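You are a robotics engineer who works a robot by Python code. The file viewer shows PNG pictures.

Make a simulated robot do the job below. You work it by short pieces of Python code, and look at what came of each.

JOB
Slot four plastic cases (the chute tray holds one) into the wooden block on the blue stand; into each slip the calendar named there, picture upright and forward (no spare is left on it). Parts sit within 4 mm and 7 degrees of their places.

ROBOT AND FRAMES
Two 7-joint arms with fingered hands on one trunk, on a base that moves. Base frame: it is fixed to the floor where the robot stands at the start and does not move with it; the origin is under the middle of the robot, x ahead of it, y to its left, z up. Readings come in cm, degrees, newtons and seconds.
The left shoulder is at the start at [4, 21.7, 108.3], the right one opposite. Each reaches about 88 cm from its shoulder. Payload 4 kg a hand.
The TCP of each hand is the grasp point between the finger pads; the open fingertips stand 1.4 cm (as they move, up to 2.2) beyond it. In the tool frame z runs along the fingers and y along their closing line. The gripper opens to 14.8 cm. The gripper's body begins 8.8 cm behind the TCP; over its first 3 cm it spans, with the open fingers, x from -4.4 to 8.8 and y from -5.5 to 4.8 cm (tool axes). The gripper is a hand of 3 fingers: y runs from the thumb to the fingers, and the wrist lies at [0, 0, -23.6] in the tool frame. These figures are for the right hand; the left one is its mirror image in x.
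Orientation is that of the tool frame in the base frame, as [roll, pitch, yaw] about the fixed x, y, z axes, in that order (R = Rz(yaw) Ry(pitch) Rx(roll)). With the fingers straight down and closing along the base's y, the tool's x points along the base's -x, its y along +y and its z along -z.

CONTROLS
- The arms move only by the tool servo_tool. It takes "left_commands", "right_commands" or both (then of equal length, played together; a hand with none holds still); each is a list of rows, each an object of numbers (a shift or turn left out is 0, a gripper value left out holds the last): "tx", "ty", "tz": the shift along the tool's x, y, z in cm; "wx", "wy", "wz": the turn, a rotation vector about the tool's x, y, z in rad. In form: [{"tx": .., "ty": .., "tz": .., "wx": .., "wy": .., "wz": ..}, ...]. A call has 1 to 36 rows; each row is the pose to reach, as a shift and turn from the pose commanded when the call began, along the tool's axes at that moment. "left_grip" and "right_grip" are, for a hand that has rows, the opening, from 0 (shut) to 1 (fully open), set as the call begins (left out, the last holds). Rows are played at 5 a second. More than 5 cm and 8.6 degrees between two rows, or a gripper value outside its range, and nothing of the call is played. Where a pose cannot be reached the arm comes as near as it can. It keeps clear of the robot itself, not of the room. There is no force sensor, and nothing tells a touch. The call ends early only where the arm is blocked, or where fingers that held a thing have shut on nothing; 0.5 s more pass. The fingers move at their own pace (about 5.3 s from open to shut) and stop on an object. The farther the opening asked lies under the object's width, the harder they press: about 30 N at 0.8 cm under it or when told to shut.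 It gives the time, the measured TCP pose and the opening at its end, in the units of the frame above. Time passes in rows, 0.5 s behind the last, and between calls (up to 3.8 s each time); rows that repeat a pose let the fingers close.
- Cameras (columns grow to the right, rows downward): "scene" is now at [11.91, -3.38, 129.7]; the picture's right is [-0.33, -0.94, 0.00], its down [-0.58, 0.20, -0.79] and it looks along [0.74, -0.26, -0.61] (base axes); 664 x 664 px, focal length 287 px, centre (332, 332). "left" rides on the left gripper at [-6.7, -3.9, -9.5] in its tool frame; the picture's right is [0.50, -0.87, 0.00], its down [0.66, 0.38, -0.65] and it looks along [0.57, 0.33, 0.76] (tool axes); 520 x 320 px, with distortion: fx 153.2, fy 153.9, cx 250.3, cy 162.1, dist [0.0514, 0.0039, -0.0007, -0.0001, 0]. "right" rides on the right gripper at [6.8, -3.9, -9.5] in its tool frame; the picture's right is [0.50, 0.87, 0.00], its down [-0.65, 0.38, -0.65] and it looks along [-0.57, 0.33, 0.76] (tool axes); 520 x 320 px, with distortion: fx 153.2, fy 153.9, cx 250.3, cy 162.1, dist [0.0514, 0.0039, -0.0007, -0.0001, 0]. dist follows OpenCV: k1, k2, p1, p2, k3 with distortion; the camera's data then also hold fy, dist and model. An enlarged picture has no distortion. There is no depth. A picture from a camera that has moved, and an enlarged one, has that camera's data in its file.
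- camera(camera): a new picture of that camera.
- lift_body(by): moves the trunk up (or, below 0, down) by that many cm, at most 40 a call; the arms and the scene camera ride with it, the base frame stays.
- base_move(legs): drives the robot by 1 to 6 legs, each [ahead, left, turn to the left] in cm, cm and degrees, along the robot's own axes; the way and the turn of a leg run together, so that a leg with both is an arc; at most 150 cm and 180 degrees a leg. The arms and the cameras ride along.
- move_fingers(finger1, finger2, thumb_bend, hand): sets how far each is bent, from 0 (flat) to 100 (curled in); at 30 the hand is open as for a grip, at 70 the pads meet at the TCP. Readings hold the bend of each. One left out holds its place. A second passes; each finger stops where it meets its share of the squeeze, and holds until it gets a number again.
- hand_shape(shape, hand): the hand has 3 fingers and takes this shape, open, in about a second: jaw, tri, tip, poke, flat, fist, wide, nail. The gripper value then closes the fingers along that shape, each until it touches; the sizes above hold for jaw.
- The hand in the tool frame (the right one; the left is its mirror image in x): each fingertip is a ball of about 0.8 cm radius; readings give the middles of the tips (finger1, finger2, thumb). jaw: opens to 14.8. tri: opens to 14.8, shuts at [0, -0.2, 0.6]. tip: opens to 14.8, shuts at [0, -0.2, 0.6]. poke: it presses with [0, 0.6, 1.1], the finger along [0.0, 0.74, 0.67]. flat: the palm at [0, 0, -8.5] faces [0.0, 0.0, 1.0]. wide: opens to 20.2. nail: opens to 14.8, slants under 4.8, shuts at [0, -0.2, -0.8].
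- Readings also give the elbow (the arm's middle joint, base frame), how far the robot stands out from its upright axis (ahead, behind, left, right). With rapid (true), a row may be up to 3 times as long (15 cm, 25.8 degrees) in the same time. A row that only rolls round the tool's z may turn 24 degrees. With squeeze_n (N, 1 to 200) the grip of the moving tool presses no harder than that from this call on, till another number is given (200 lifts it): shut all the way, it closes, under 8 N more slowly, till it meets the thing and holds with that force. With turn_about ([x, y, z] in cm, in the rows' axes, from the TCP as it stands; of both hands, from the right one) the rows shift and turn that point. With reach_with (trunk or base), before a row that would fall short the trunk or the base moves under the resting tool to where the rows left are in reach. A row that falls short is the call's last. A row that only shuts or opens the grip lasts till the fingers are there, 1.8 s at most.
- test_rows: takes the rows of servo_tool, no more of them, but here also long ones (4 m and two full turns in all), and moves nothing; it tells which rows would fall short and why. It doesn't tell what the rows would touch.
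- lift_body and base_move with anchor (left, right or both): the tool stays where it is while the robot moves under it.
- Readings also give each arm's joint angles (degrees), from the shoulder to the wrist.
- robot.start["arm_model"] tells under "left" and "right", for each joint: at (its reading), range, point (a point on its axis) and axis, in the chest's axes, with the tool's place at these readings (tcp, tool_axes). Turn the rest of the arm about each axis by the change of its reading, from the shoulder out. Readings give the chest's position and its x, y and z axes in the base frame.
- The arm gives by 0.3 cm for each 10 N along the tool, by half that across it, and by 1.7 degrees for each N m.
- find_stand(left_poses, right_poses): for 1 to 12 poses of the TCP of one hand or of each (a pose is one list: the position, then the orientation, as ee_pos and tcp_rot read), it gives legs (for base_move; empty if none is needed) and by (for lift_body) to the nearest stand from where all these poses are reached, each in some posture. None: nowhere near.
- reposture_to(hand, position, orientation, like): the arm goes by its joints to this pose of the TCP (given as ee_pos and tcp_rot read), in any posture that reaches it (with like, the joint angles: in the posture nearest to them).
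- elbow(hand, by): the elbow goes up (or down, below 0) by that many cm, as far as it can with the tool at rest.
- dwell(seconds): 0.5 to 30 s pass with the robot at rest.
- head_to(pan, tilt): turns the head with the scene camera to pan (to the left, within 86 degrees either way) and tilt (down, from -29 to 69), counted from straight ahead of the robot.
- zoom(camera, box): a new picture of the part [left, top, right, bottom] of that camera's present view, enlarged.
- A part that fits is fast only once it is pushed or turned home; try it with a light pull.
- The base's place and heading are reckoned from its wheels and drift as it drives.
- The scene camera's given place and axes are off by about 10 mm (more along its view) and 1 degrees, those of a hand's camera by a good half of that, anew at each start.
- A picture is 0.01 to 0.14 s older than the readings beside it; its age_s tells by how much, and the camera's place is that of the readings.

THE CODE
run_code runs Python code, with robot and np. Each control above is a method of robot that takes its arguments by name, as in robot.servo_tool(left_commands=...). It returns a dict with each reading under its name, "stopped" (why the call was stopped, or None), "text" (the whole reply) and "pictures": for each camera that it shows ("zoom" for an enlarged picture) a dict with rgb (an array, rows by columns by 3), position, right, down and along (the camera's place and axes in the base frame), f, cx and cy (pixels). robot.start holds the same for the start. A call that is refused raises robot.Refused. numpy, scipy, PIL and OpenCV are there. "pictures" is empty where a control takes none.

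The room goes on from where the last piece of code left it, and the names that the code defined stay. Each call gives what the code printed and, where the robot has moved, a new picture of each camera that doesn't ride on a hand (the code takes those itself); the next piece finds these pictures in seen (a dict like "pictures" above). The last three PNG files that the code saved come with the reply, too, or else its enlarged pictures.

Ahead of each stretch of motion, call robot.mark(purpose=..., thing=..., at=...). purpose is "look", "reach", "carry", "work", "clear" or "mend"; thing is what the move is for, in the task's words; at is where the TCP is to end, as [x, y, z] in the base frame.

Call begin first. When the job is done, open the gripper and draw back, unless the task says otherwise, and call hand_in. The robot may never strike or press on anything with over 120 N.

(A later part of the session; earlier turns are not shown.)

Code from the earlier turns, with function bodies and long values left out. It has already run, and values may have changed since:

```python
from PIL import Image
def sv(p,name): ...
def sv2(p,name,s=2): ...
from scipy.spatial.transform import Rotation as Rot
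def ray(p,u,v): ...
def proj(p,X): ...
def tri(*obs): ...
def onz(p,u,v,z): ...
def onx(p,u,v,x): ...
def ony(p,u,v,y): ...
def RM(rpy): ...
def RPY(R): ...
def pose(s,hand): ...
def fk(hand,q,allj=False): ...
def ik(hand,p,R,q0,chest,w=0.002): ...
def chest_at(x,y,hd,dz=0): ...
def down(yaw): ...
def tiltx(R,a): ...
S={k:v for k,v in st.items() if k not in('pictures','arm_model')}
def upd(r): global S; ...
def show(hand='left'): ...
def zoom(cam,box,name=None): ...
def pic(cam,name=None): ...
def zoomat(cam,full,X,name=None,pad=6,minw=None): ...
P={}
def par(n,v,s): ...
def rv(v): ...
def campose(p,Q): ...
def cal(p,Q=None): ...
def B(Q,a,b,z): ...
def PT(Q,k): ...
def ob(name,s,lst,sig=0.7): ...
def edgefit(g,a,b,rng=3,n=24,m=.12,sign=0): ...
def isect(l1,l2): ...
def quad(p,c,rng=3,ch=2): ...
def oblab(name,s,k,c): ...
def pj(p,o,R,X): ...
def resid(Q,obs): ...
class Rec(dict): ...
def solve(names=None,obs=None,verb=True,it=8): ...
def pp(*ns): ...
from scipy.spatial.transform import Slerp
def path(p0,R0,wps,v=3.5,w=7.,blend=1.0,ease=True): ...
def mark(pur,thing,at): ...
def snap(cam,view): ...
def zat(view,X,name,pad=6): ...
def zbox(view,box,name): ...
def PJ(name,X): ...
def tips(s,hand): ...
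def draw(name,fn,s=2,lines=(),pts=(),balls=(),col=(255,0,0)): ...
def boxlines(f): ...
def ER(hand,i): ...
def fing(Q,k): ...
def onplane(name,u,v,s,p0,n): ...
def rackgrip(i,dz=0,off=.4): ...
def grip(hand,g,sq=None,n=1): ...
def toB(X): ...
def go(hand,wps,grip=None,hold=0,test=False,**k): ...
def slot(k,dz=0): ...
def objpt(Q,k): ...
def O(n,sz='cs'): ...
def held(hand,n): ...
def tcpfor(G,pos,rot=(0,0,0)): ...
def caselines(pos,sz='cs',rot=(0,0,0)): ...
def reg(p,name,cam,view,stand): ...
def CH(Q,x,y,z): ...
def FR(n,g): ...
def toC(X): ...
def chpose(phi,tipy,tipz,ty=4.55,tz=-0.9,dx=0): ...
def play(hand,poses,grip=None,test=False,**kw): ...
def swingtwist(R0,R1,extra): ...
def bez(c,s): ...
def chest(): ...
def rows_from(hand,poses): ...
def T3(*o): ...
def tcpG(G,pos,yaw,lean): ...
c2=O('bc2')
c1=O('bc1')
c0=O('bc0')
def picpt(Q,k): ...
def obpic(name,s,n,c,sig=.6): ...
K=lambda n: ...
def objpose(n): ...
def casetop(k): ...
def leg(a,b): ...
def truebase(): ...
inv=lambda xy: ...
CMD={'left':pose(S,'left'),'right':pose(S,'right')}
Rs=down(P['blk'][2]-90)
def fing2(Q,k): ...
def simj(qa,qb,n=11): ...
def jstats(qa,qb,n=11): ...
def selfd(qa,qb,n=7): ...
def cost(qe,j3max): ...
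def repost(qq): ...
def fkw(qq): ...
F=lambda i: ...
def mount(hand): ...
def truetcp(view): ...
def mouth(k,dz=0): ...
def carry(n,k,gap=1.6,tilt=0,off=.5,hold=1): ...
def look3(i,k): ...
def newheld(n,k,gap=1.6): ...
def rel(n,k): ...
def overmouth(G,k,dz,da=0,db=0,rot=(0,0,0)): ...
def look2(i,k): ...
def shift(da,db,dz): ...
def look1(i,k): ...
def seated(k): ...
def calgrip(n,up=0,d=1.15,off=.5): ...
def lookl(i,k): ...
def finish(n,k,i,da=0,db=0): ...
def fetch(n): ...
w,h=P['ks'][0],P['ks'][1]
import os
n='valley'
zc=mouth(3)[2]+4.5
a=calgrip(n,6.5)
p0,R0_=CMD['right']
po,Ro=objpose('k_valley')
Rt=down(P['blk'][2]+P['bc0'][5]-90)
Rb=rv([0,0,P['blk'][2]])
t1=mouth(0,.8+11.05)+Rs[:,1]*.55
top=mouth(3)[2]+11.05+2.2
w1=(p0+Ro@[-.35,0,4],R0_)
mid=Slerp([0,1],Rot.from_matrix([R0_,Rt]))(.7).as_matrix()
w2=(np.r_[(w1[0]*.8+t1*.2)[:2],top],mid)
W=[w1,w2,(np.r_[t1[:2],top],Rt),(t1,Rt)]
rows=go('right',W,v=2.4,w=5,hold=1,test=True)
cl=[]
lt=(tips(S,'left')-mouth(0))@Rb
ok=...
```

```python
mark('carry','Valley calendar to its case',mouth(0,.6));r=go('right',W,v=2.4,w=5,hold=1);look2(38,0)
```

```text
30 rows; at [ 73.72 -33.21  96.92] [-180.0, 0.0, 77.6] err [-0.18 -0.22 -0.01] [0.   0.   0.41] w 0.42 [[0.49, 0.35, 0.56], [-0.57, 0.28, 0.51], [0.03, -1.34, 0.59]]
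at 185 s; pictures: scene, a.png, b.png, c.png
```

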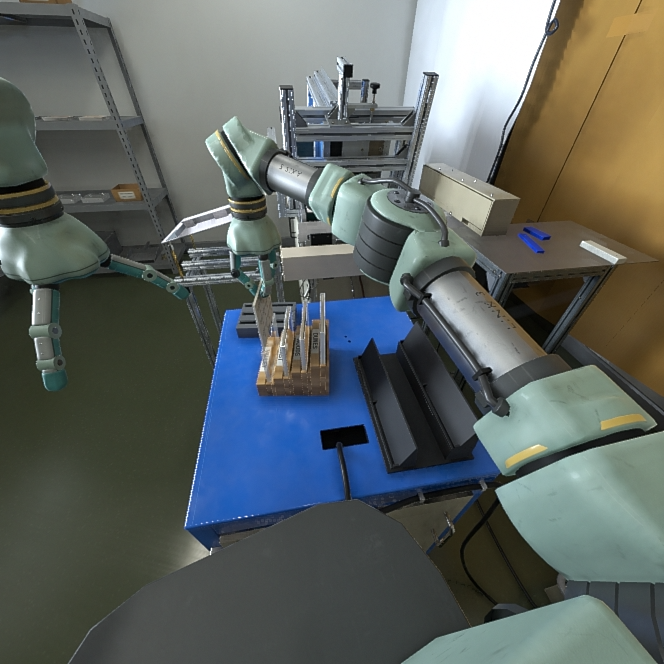

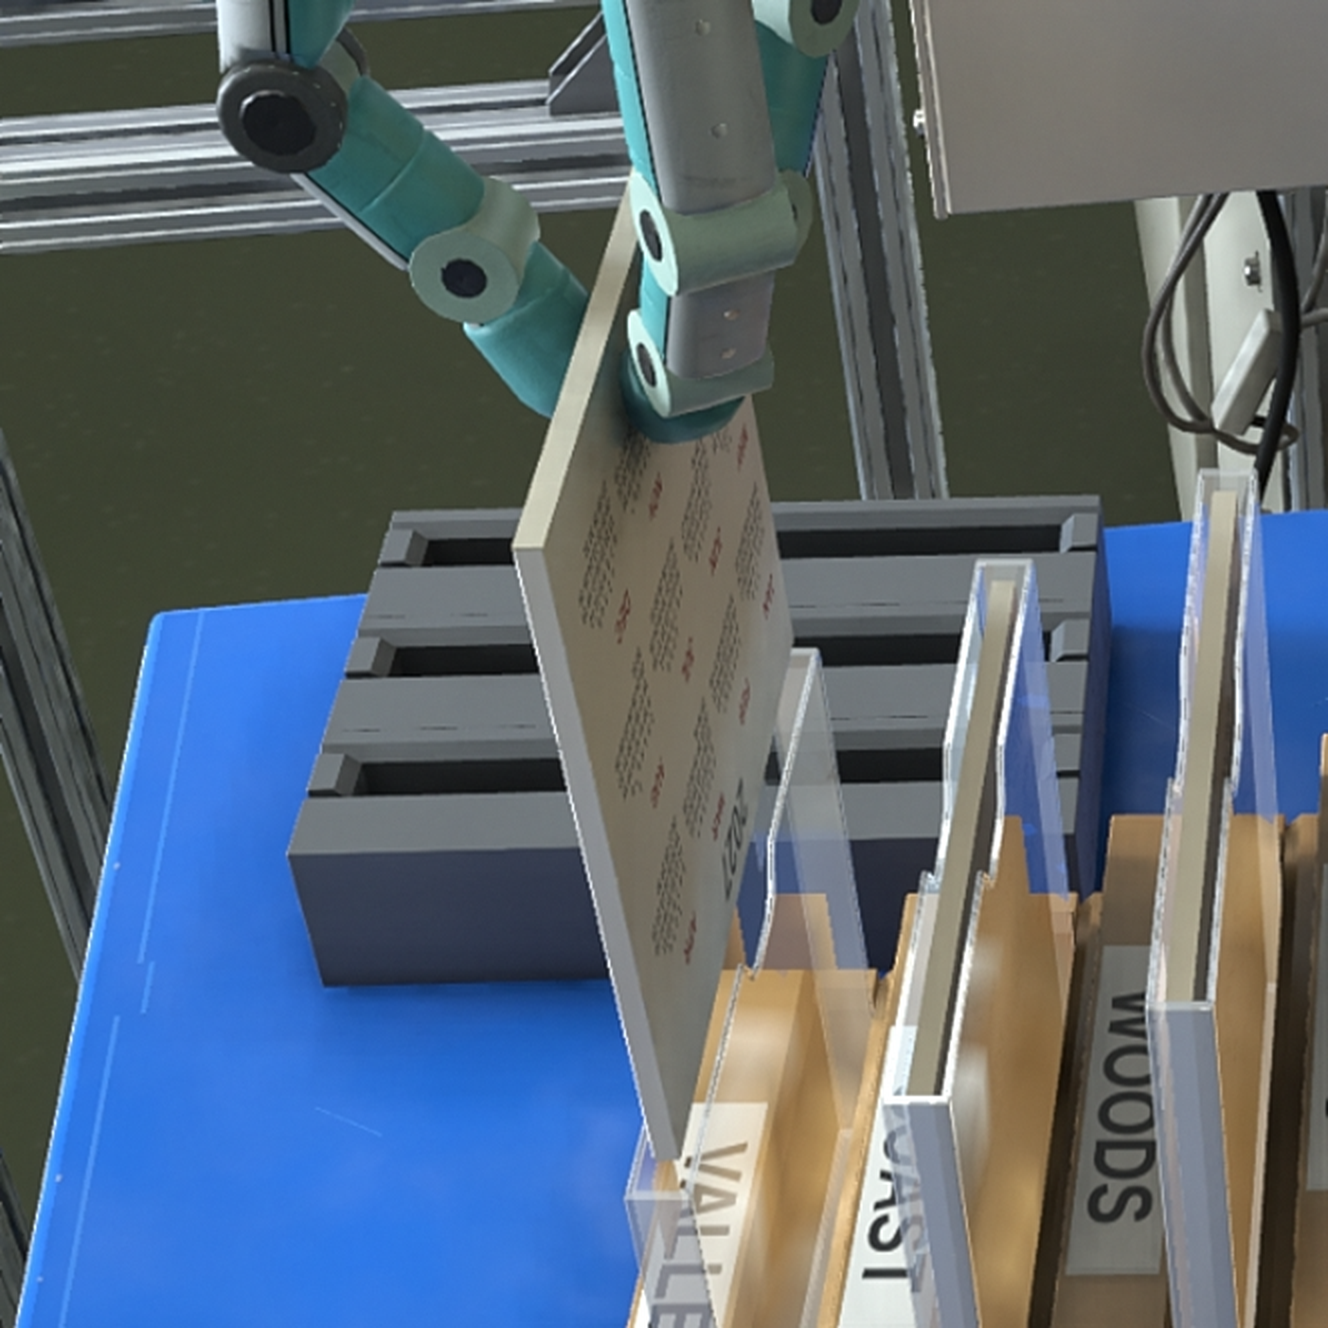

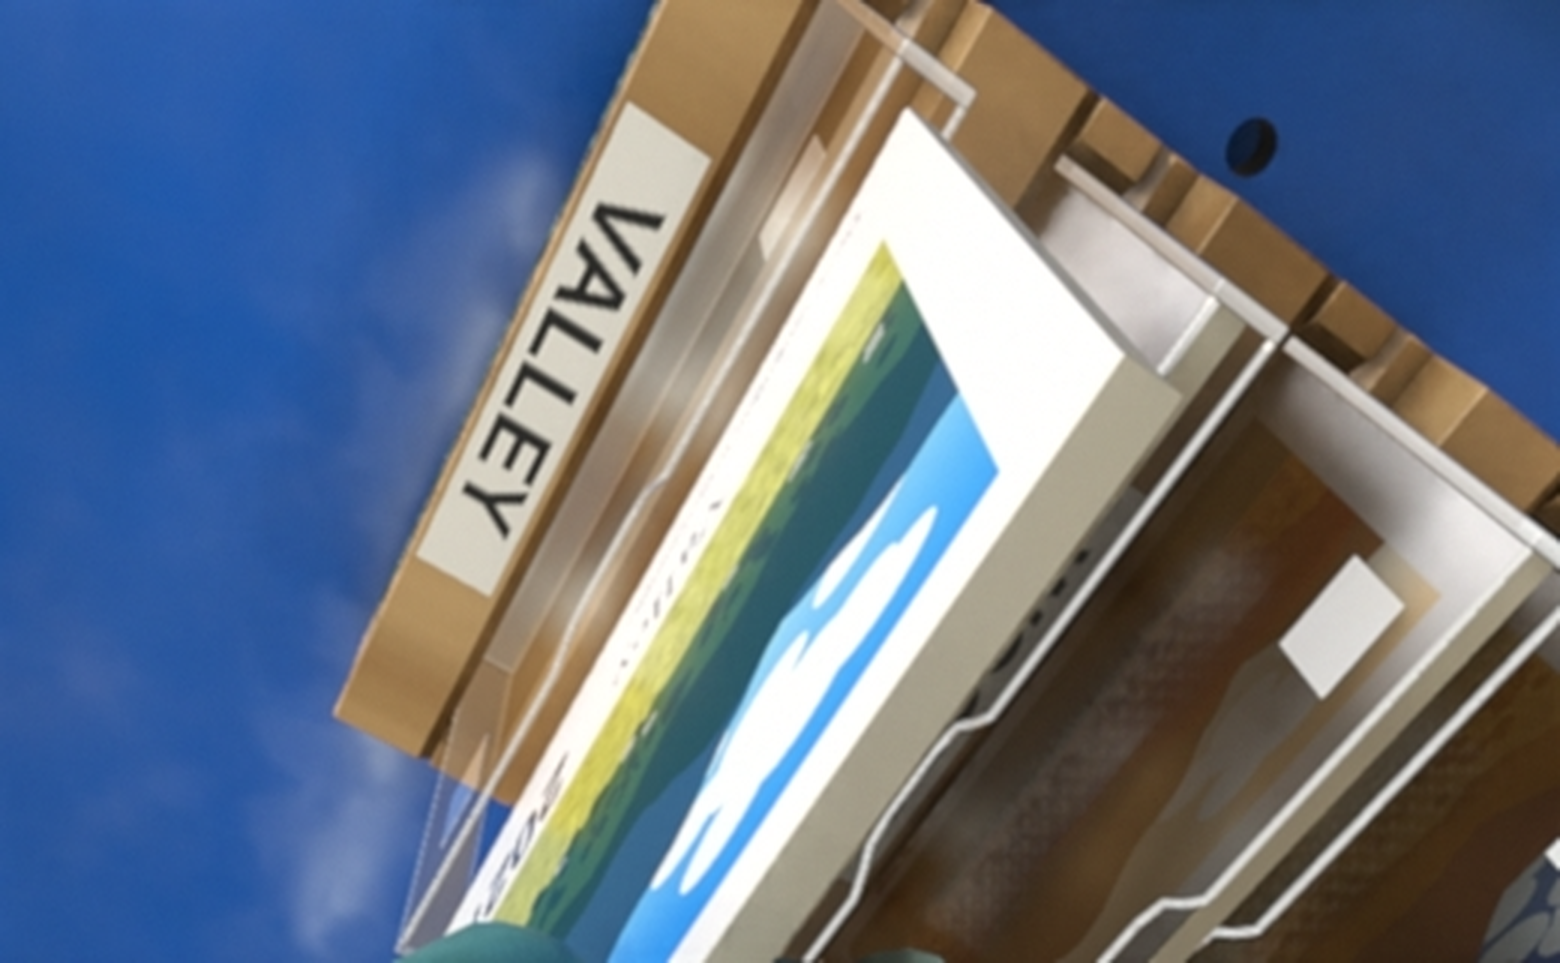

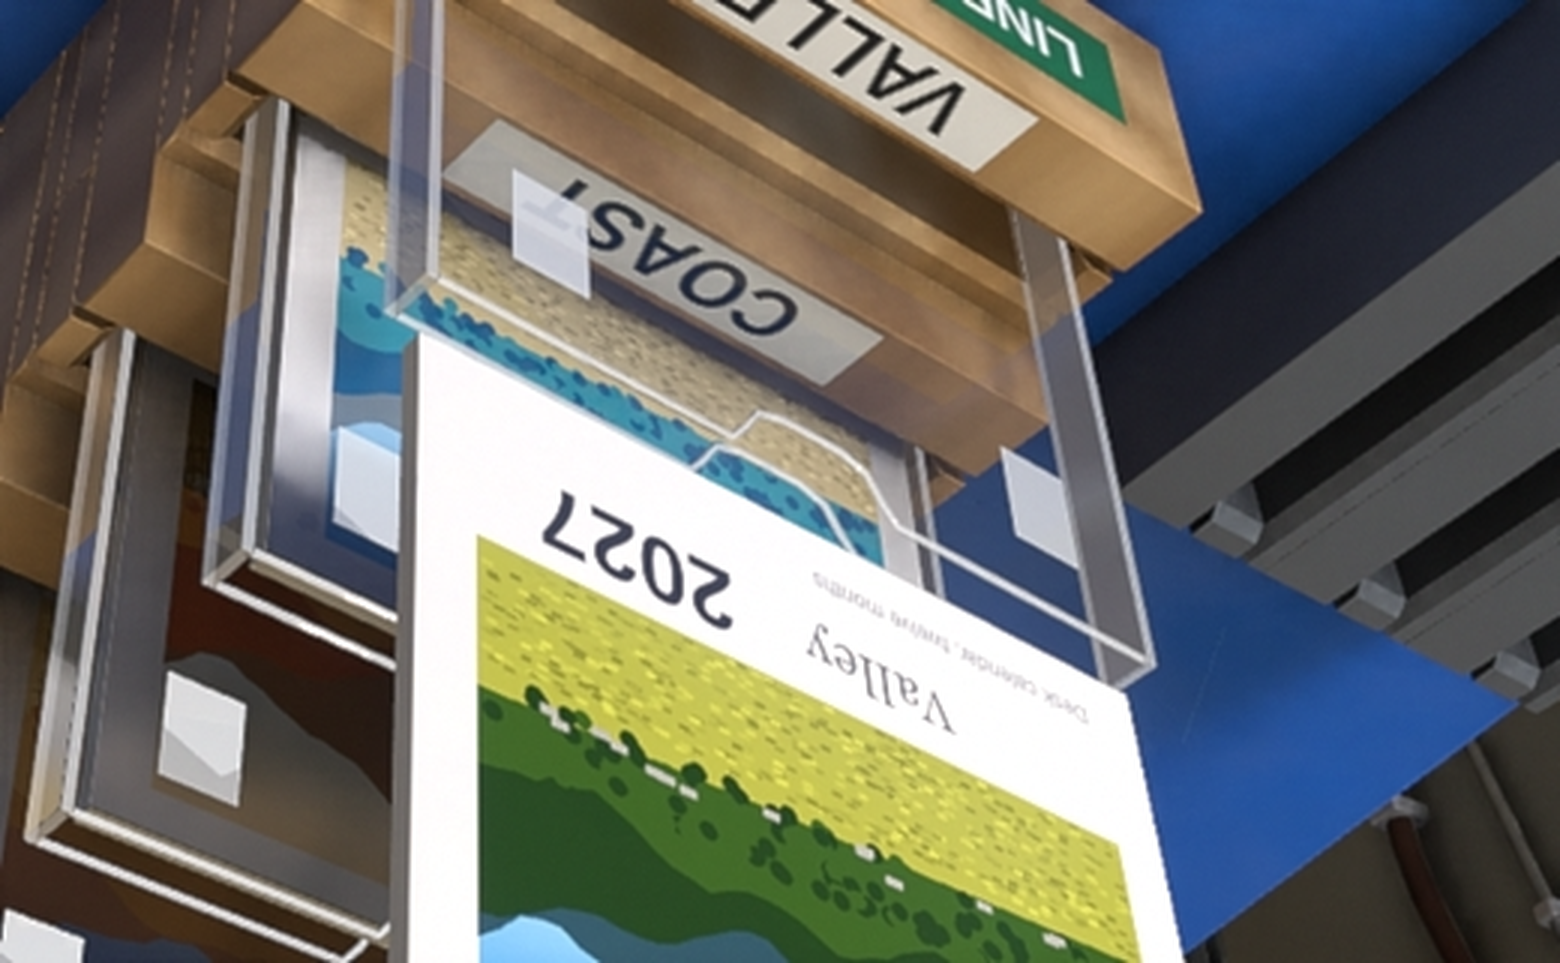

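```python
c=newheld('h38',0,.6)
ob('s38h',2,[(c(-1,-1,1),511,548),(c(1,-1,1),543,548),(c(-1,-1,0),653,1162),(c(1,-1,0),680,1161),(c(1,1,0),793,640),(c0(1,1,1),820,648),(c0(1,-1,1),688,1198),(c0(-1,-1,1),624,1198),(c1(1,1,1),1034,559),(c1(-1,1,1),976,560),(c1(-1,-1,1),884,1103),(c1(1,-1,1),949,1103),(('step',2,1),1112,816),(('step',1,1),906,895)])
oblab('r38a',3,0,[712,157,489,597,415,556,628,101])
ob('r38a',3,[(c(-1,1,0),906,106),(c(-1,1,1),1123,354),(c(1,1,1),1181,397),(('line',c(-1,1,0),c(-1,-1,0)),449,927),(c0(1,1,1),977,91),(c0(-1,-1,1),396,949),(('step',0,-1),333,714)],.8)
obpic('r38a',3,'h38',[(1000,470),None,None,(884,238)],1)
ob('l38a',3,[(c(-1,-1,0),420,333),(c(-1,1,0),1127,695),(c0(-1,1,1),1157,664),(c0(1,-1,1),386,313),(c1(1,-1,1),203,584),(c2(1,-1,1),24,838),(('step',0,1),1201,210)],.8);obpic('l38a',3,'h38',[None,None,(477,532),(1118,846)],.8)
solve(verb=False);rel('h38',0)
print(pose(S,'right')[0],CMD['right'][0],Rb.T@(pose(S,'right')[0]-CMD['right'][0]))
print(np.round(P['bc0'],2))
po_,Ro_=objpose('h38');Lh=[]
for key in (c,c0):
    pass
```

```text
foot rel. mouth [ 0.09 -0.16  0.62] rot [ 0.15 -0.83  0.81] ends [array([-0.  ,  6.65,  0.64]), array([ 0.19, -6.96,  0.6 ])]
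[ 73.72 -33.21  96.92] [ 73.9  -32.99  96.93] [-0.13 -0.25 -0.01]
[ 2.8   0.08  0.76 -0.03  0.03 -0.53]
at 185 s; pictures: none, as the robot has not moved
```

```python
mark('work','slip the Valley calendar into its case',mouth(0,.75))
Rz_=rv([0,0,-.5]);print(np.degrees(Rot.from_matrix(Rz_).as_rotvec()))
r=play('right',[(shift(-.15,.03,z)[0],Rz_@CMD['right'][1]) for z in (-.1,-.2,-.28)]);print(r['stopped'],Rb.T@(pose(S,'right')[0]-CMD['right'][0]))
look2(39,0)
```

```text
[ 0.   0.  -0.5]
3 rows; at [ 73.76 -33.08  96.66] [-179.9, 0.1, 76.9] err [-0.   -0.15  0.01] [-0.07  0.12  0.21] w 0.42 [[0.49, 0.35, 0.56], [-0.57, 0.28, 0.51], [0.03, -1.34, 0.59]]
None [ 0.03 -0.15  0.01]
at 186 s; pictures: scene, a.png, b.png, c.png
```

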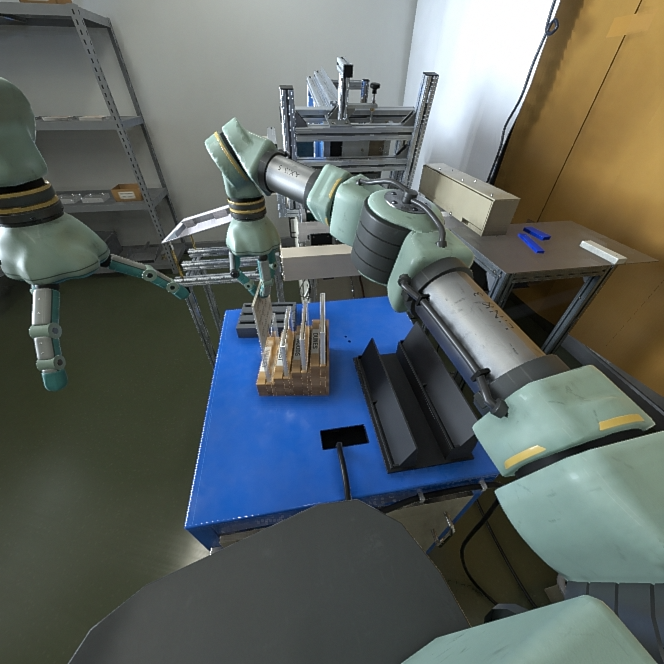

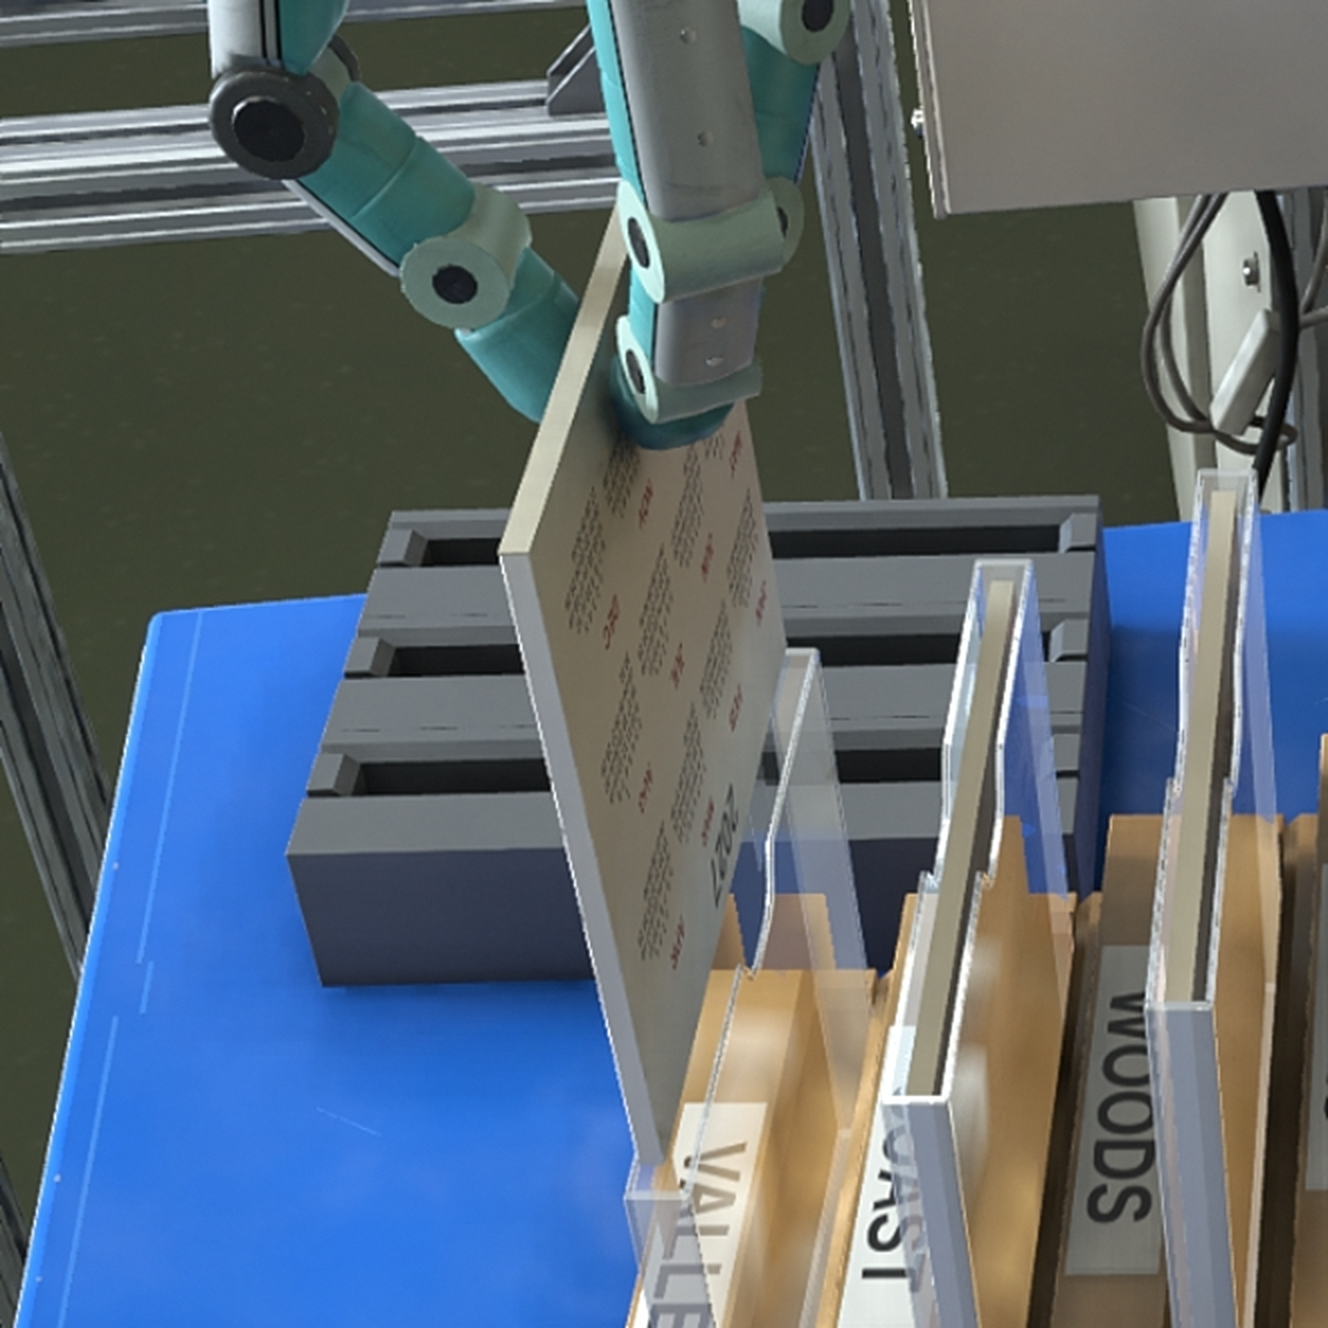

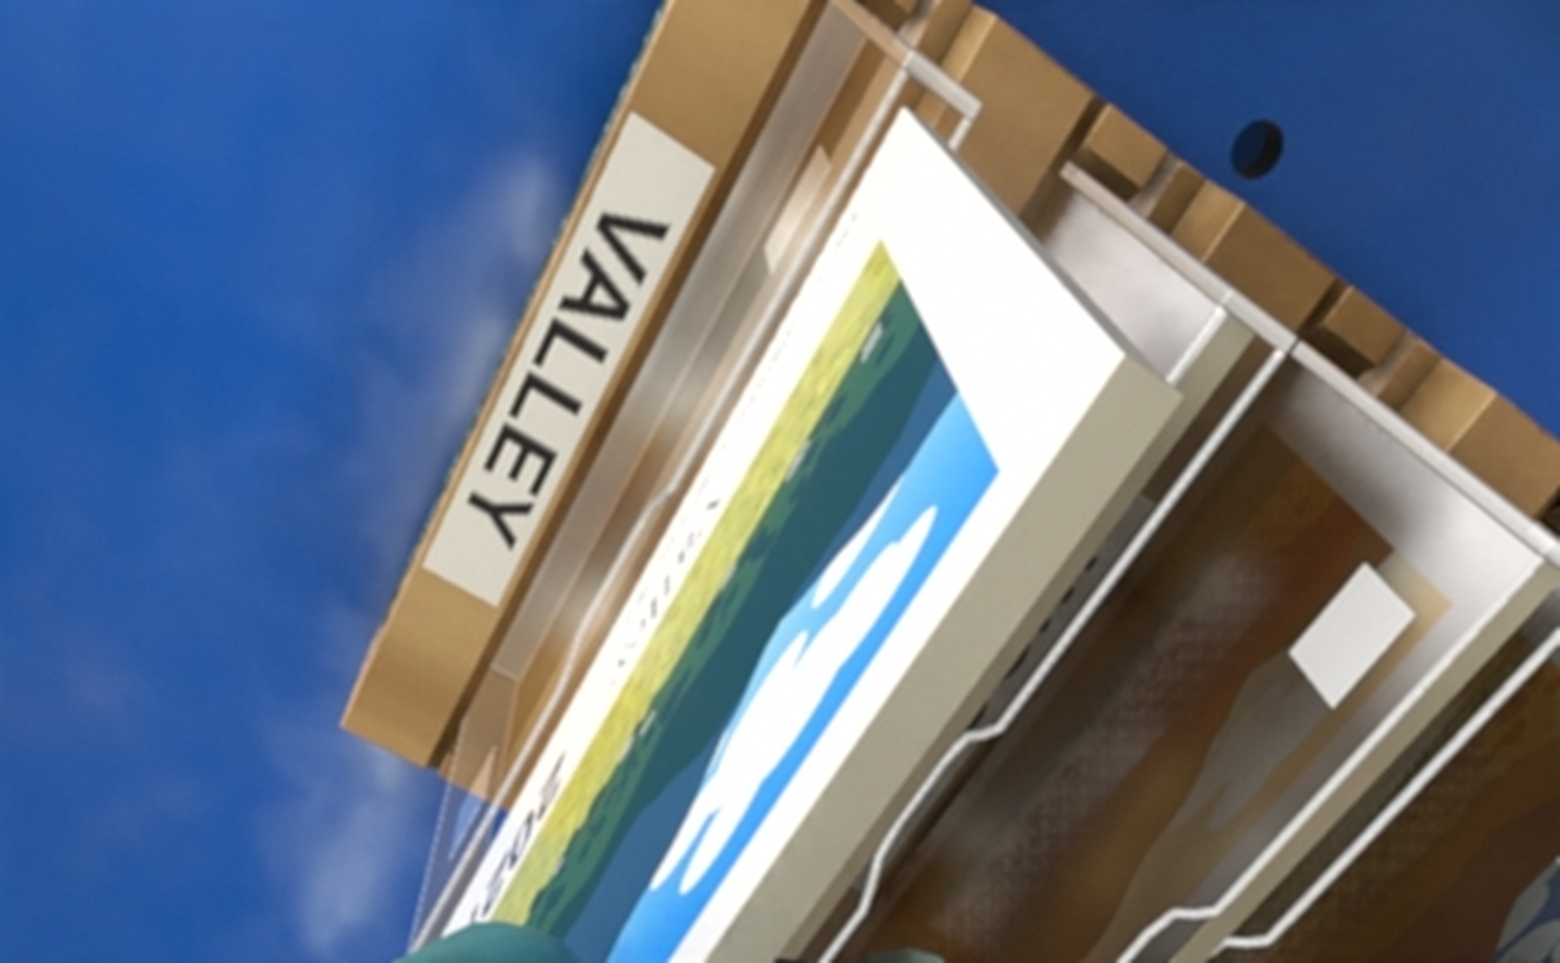

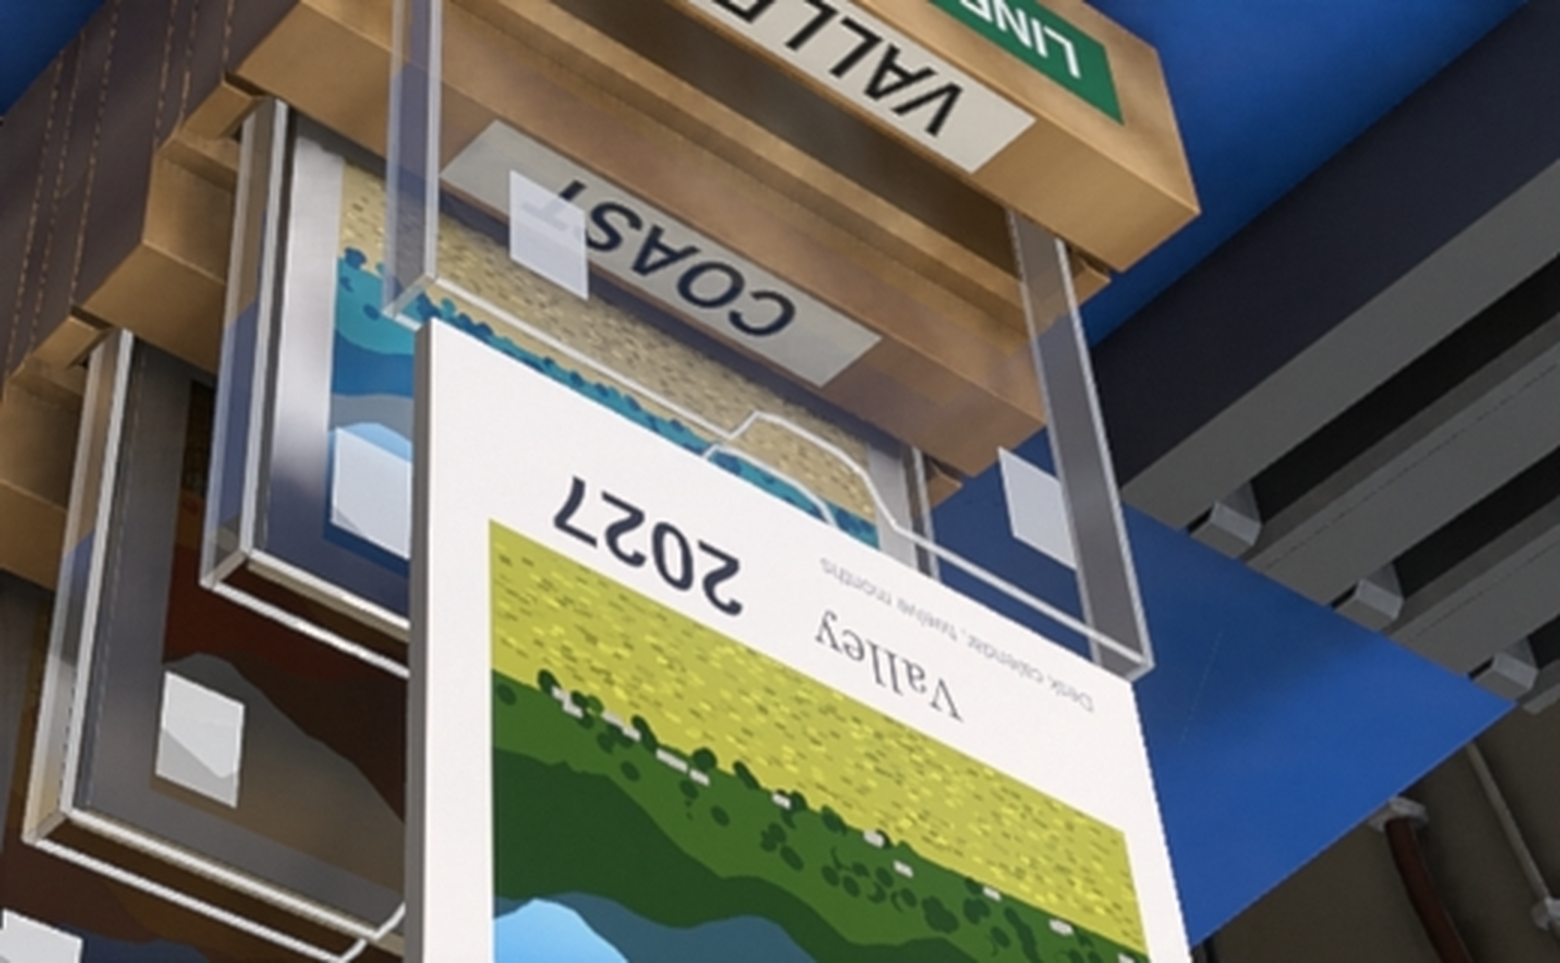

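```python
c=newheld('h39',0,.35)
ob('s39h',2,[(c(-1,-1,1),497,555),(c(1,-1,1),529,555),(c(-1,-1,0),638,1165),(c(1,-1,0),665,1164),(c(1,1,0),787,647),(c0(1,1,1),819,648),(c0(1,-1,1),687,1198),(c0(-1,-1,1),623,1198),(c1(1,1,1),1033,559),(c1(-1,1,1),975,560),(c1(-1,-1,1),883,1103),(c1(1,-1,1),948,1103),(('step',2,1),1111,816),(('step',1,1),905,895)])
oblab('r39a',3,0,[716,167,497,607,422,567,632,112])
ob('r39a',3,[(c(-1,1,0),903,106),(c(-1,1,1),1123,354),(c(1,1,1),1181,397),(('line',c(-1,1,0),c(-1,-1,0)),447,927),(c0(1,1,1),983,102),(c0(-1,-1,1),403,960),(('step',0,-1),341,725)],.8)
obpic('r39a',3,'h39',[(1000,469),None,None,(882,238)],1)
ob('l39a',3,[(c(-1,-1,0),432,318),(c(-1,1,0),1132,683),(c0(-1,1,1),1154,665),(c0(1,-1,1),383,314),(c1(1,-1,1),200,585),(c2(1,-1,1),22,839),(('step',0,1),1198,211)],.8);obpic('l39a',3,'h39',[None,None,(489,517),(1123,833)],.8)
solve(verb=False);rel('h38',0);rel('h39',0)
```

```text
foot rel. mouth [ 0.09 -0.16  0.62] rot [ 0.15 -0.74  0.83] ends [array([-0.  ,  6.65,  0.64]), array([ 0.19, -6.96,  0.6 ])]
foot rel. mouth [-0.1  -0.1   0.45] rot [ 0.04 -0.63  0.34] ends [array([-0.14,  6.71,  0.46]), array([-0.06, -6.9 ,  0.45])]
at 186 s; pictures: none, as the robot has not moved
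```

```python
r=play('right',[shift(.08,.09,z) for z in (-.08,-.2,-.45,-.85,-1.3,-1.7)]);print(r['stopped'],Rb.T@(pose(S,'right')[0]-CMD['right'][0]))
lookl(40,0)
```

```text
6 rows; at [ 73.81 -32.88  95.01] [-179.9, 0.1, 76.9] err [-0.05 -0.02  0.06] [-0.07  0.12  0.21] w 0.42 [[0.49, 0.35, 0.56], [-0.57, 0.28, 0.51], [0.03, -1.34, 0.59]]
None [-0.05 -0.03  0.06]
at 187 s; pictures: scene, c.png, a.png
```

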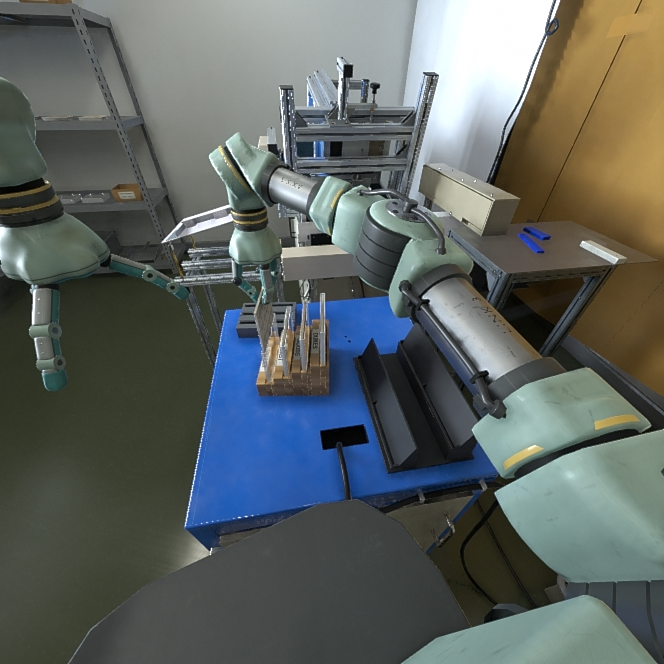

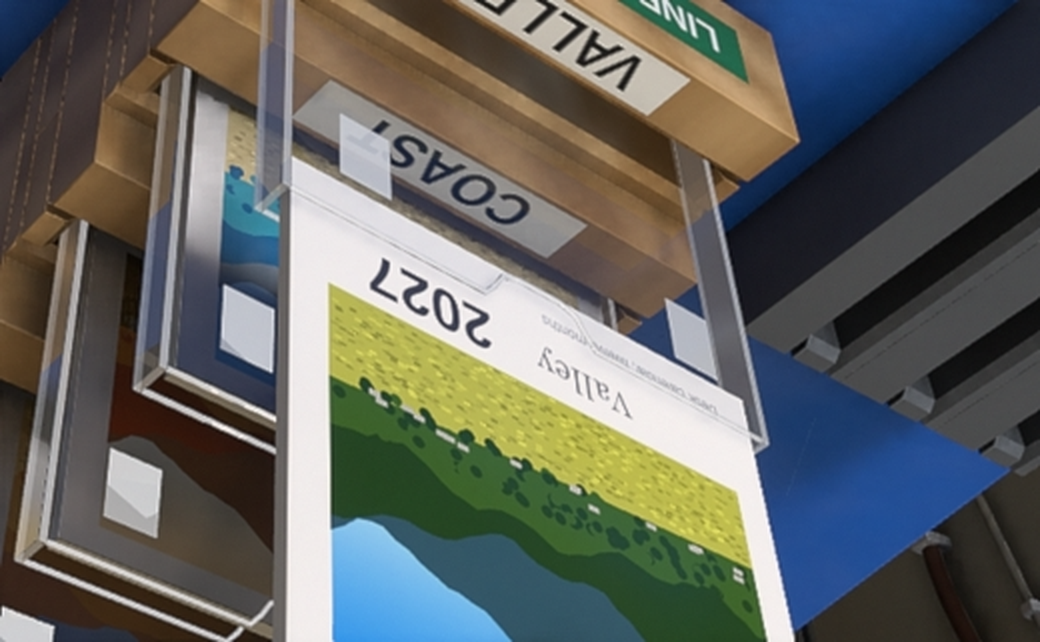

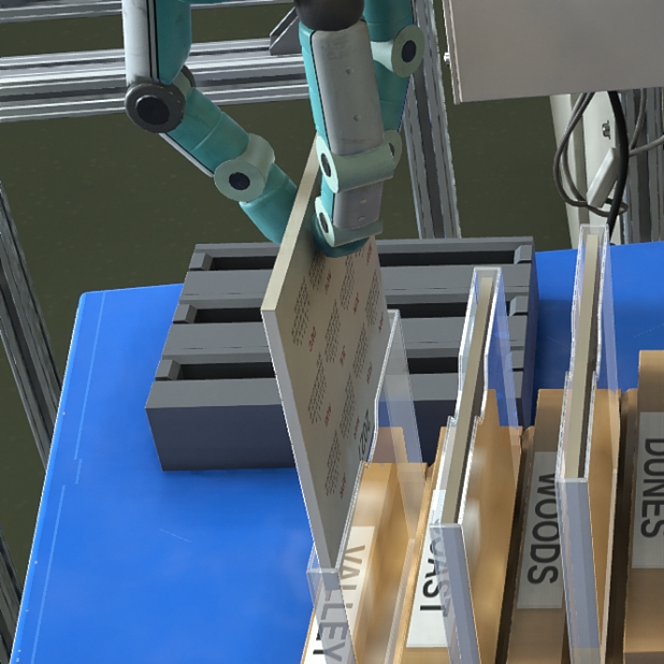

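```python
finish('valley',0,41,.06,0)
```

```text
10 rows; at [ 73.94 -32.9   85.82] [-179.9, 0.1, 76.9] err [ 0.02 -0.03  0.  ] [-0.07  0.12  0.21] w 0.43 [[0.49, 0.35, 0.56], [-0.57, 0.28, 0.51], [0.03, -1.34, 0.59]]
t 191.2 w 2.09 [65.0, 65.0, 65.0] [[1.56, 0.95, 0.62], [-1.62, 0.85, 0.59], [0.03, -1.81, 0.54]] [73.97, -32.83, 85.73] [-179.9, 0.1, 76.9]
at 191 s; pictures: scene, b.png, c.png, a.png
```

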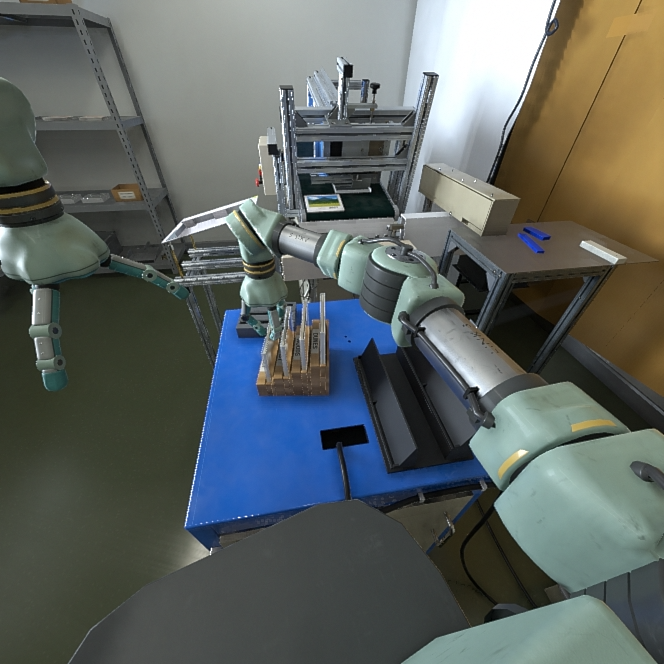

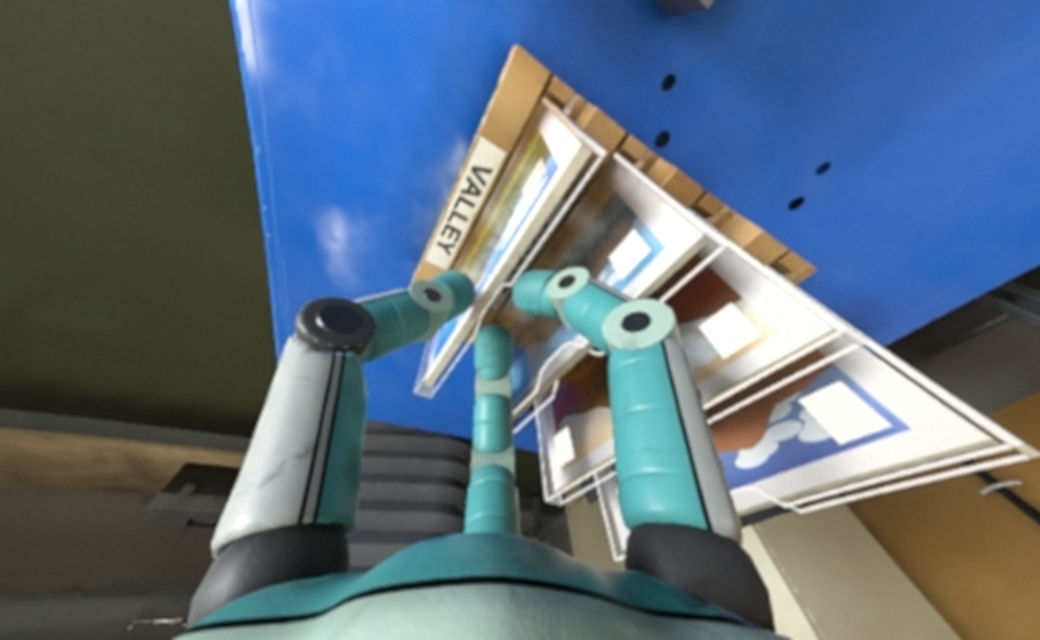

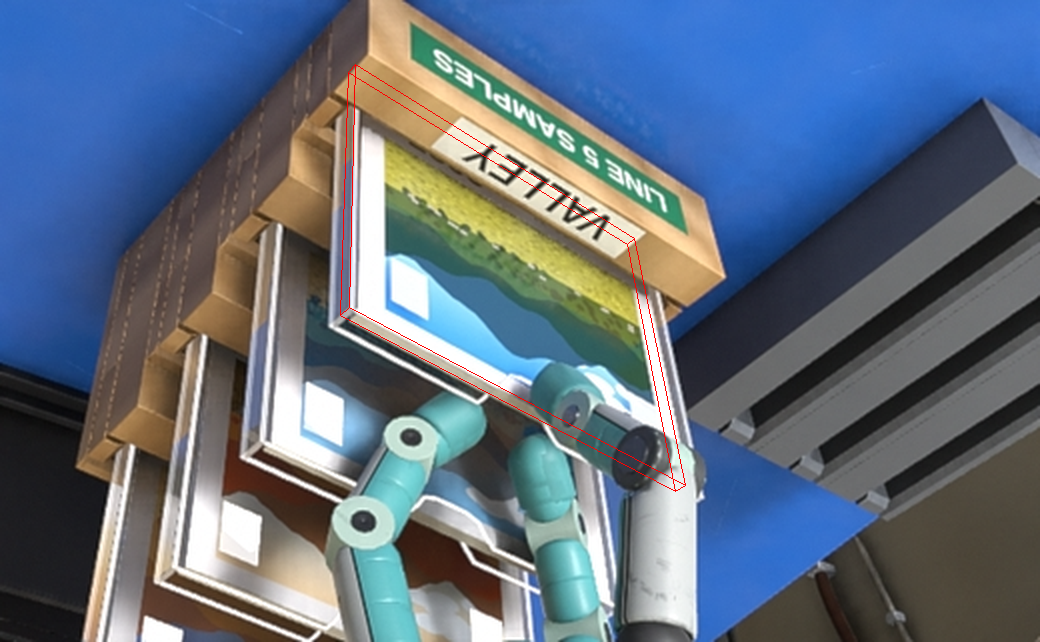

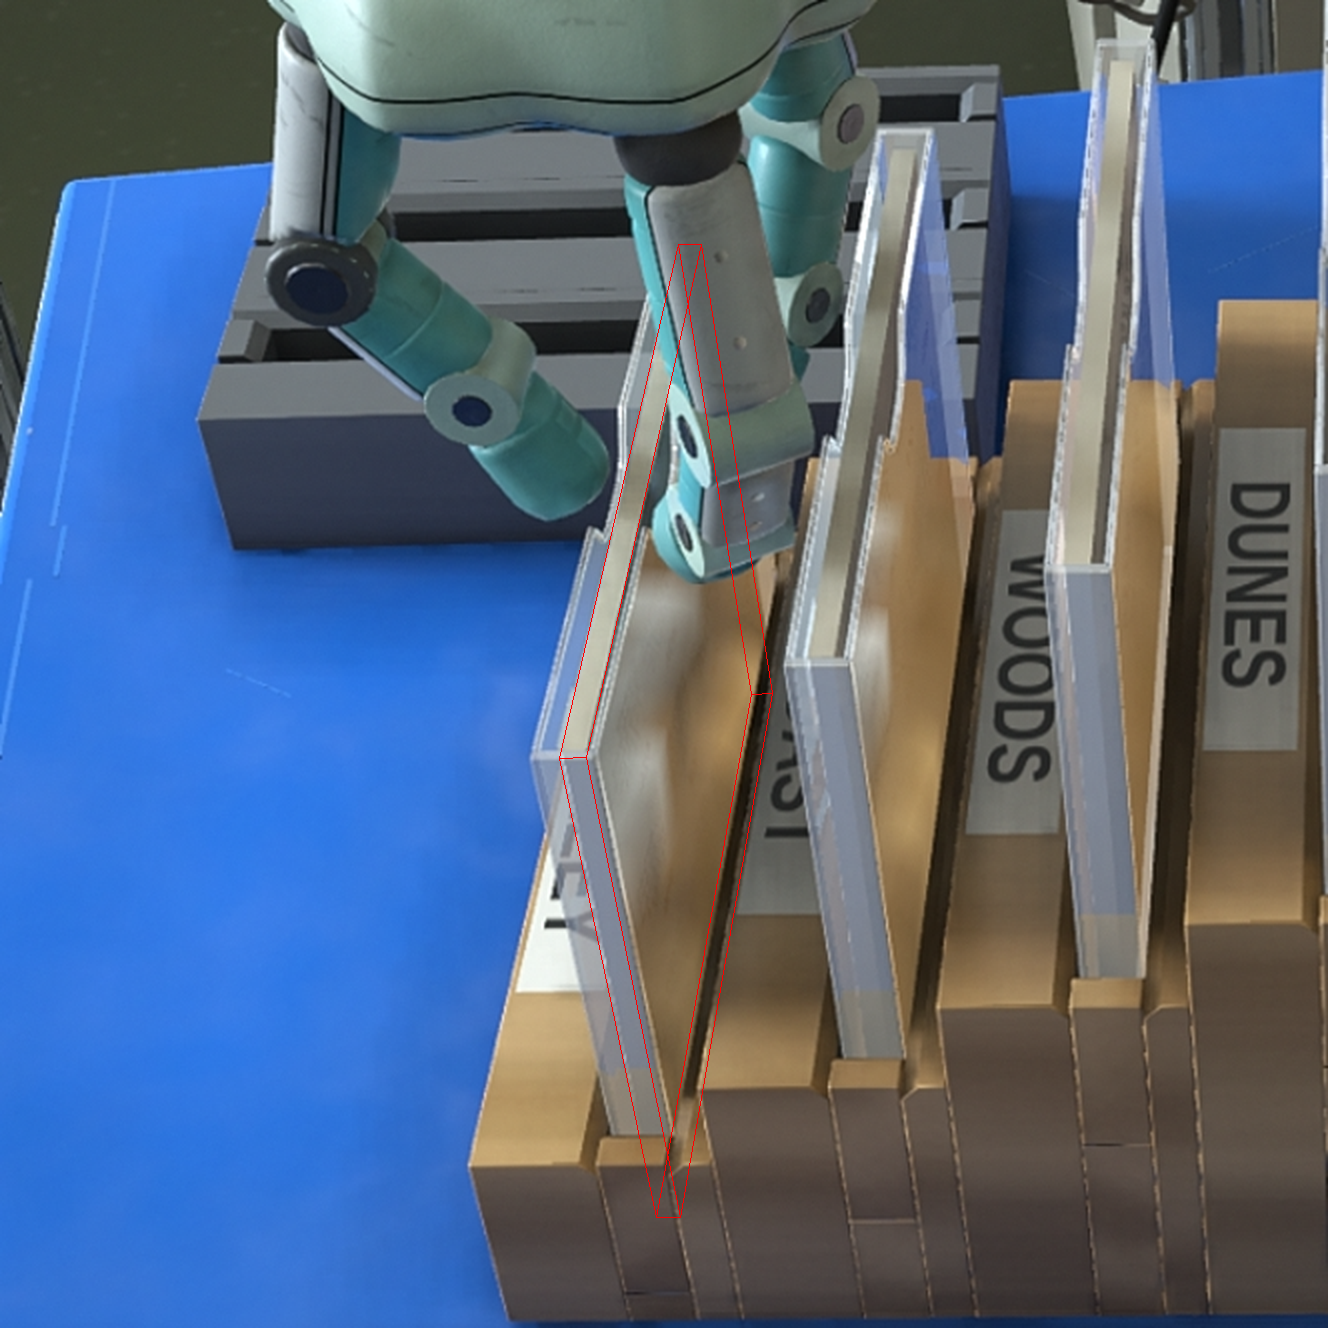

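```python
p0,R0_=CMD['right'];e=np.r_[(mouth(0)+Rb@[21,-12,0])[:2],106]
W=[(np.r_[p0[:2],97.5],R0_),(e,R0_)]
rows=path(p0,R0_,W,v=2.0,w=5);t=robot.test_rows(right_commands=rows)['text'];print(t)
if 'every row is in reach' in t:
    mark('clear','Valley calendar and the wooden block',e);r=go('right',W,v=2.0,w=5,grip=1.0)
snap('left','l42');snap('scene','s42')
pts=[mouth(k_)+Rb@[0,s*9,z] for k_ in(0,3) for s in(-1,1) for z in(1,-14)]
zat('l42',pts,'l42a',2);draw('l42a','c.png',3);Image.open('c.png').rotate(180).save('c.png')
zat('s42',pts,'s42h',2);draw('s42h','a.png',2,lines=[l for k_ in range(4) for l in seated(k_)])
zbox('s42',[150,150,430,430],'s42w');draw('s42w','b.png',2)
```

```text
every row is in reach
right fingertips at the last pose, as now bent (base frame): [[92.6, -47.7, 105.4], [91.8, -50.9, 105.4], [89.6, -48.7, 105.4]]
21 rows; at [ 91.43 -48.94 105.91] [-179.9, 0.1, 76.9] err [ 0.13  0.12 -0.09] [-0.07  0.12  0.21] w 14.73 [[7.15, 4.12, 0.65], [-7.13, 4.04, 0.62], [0.02, -8.18, 0.56]]
at 197 s; pictures: scene, c.png, a.png, b.png
```

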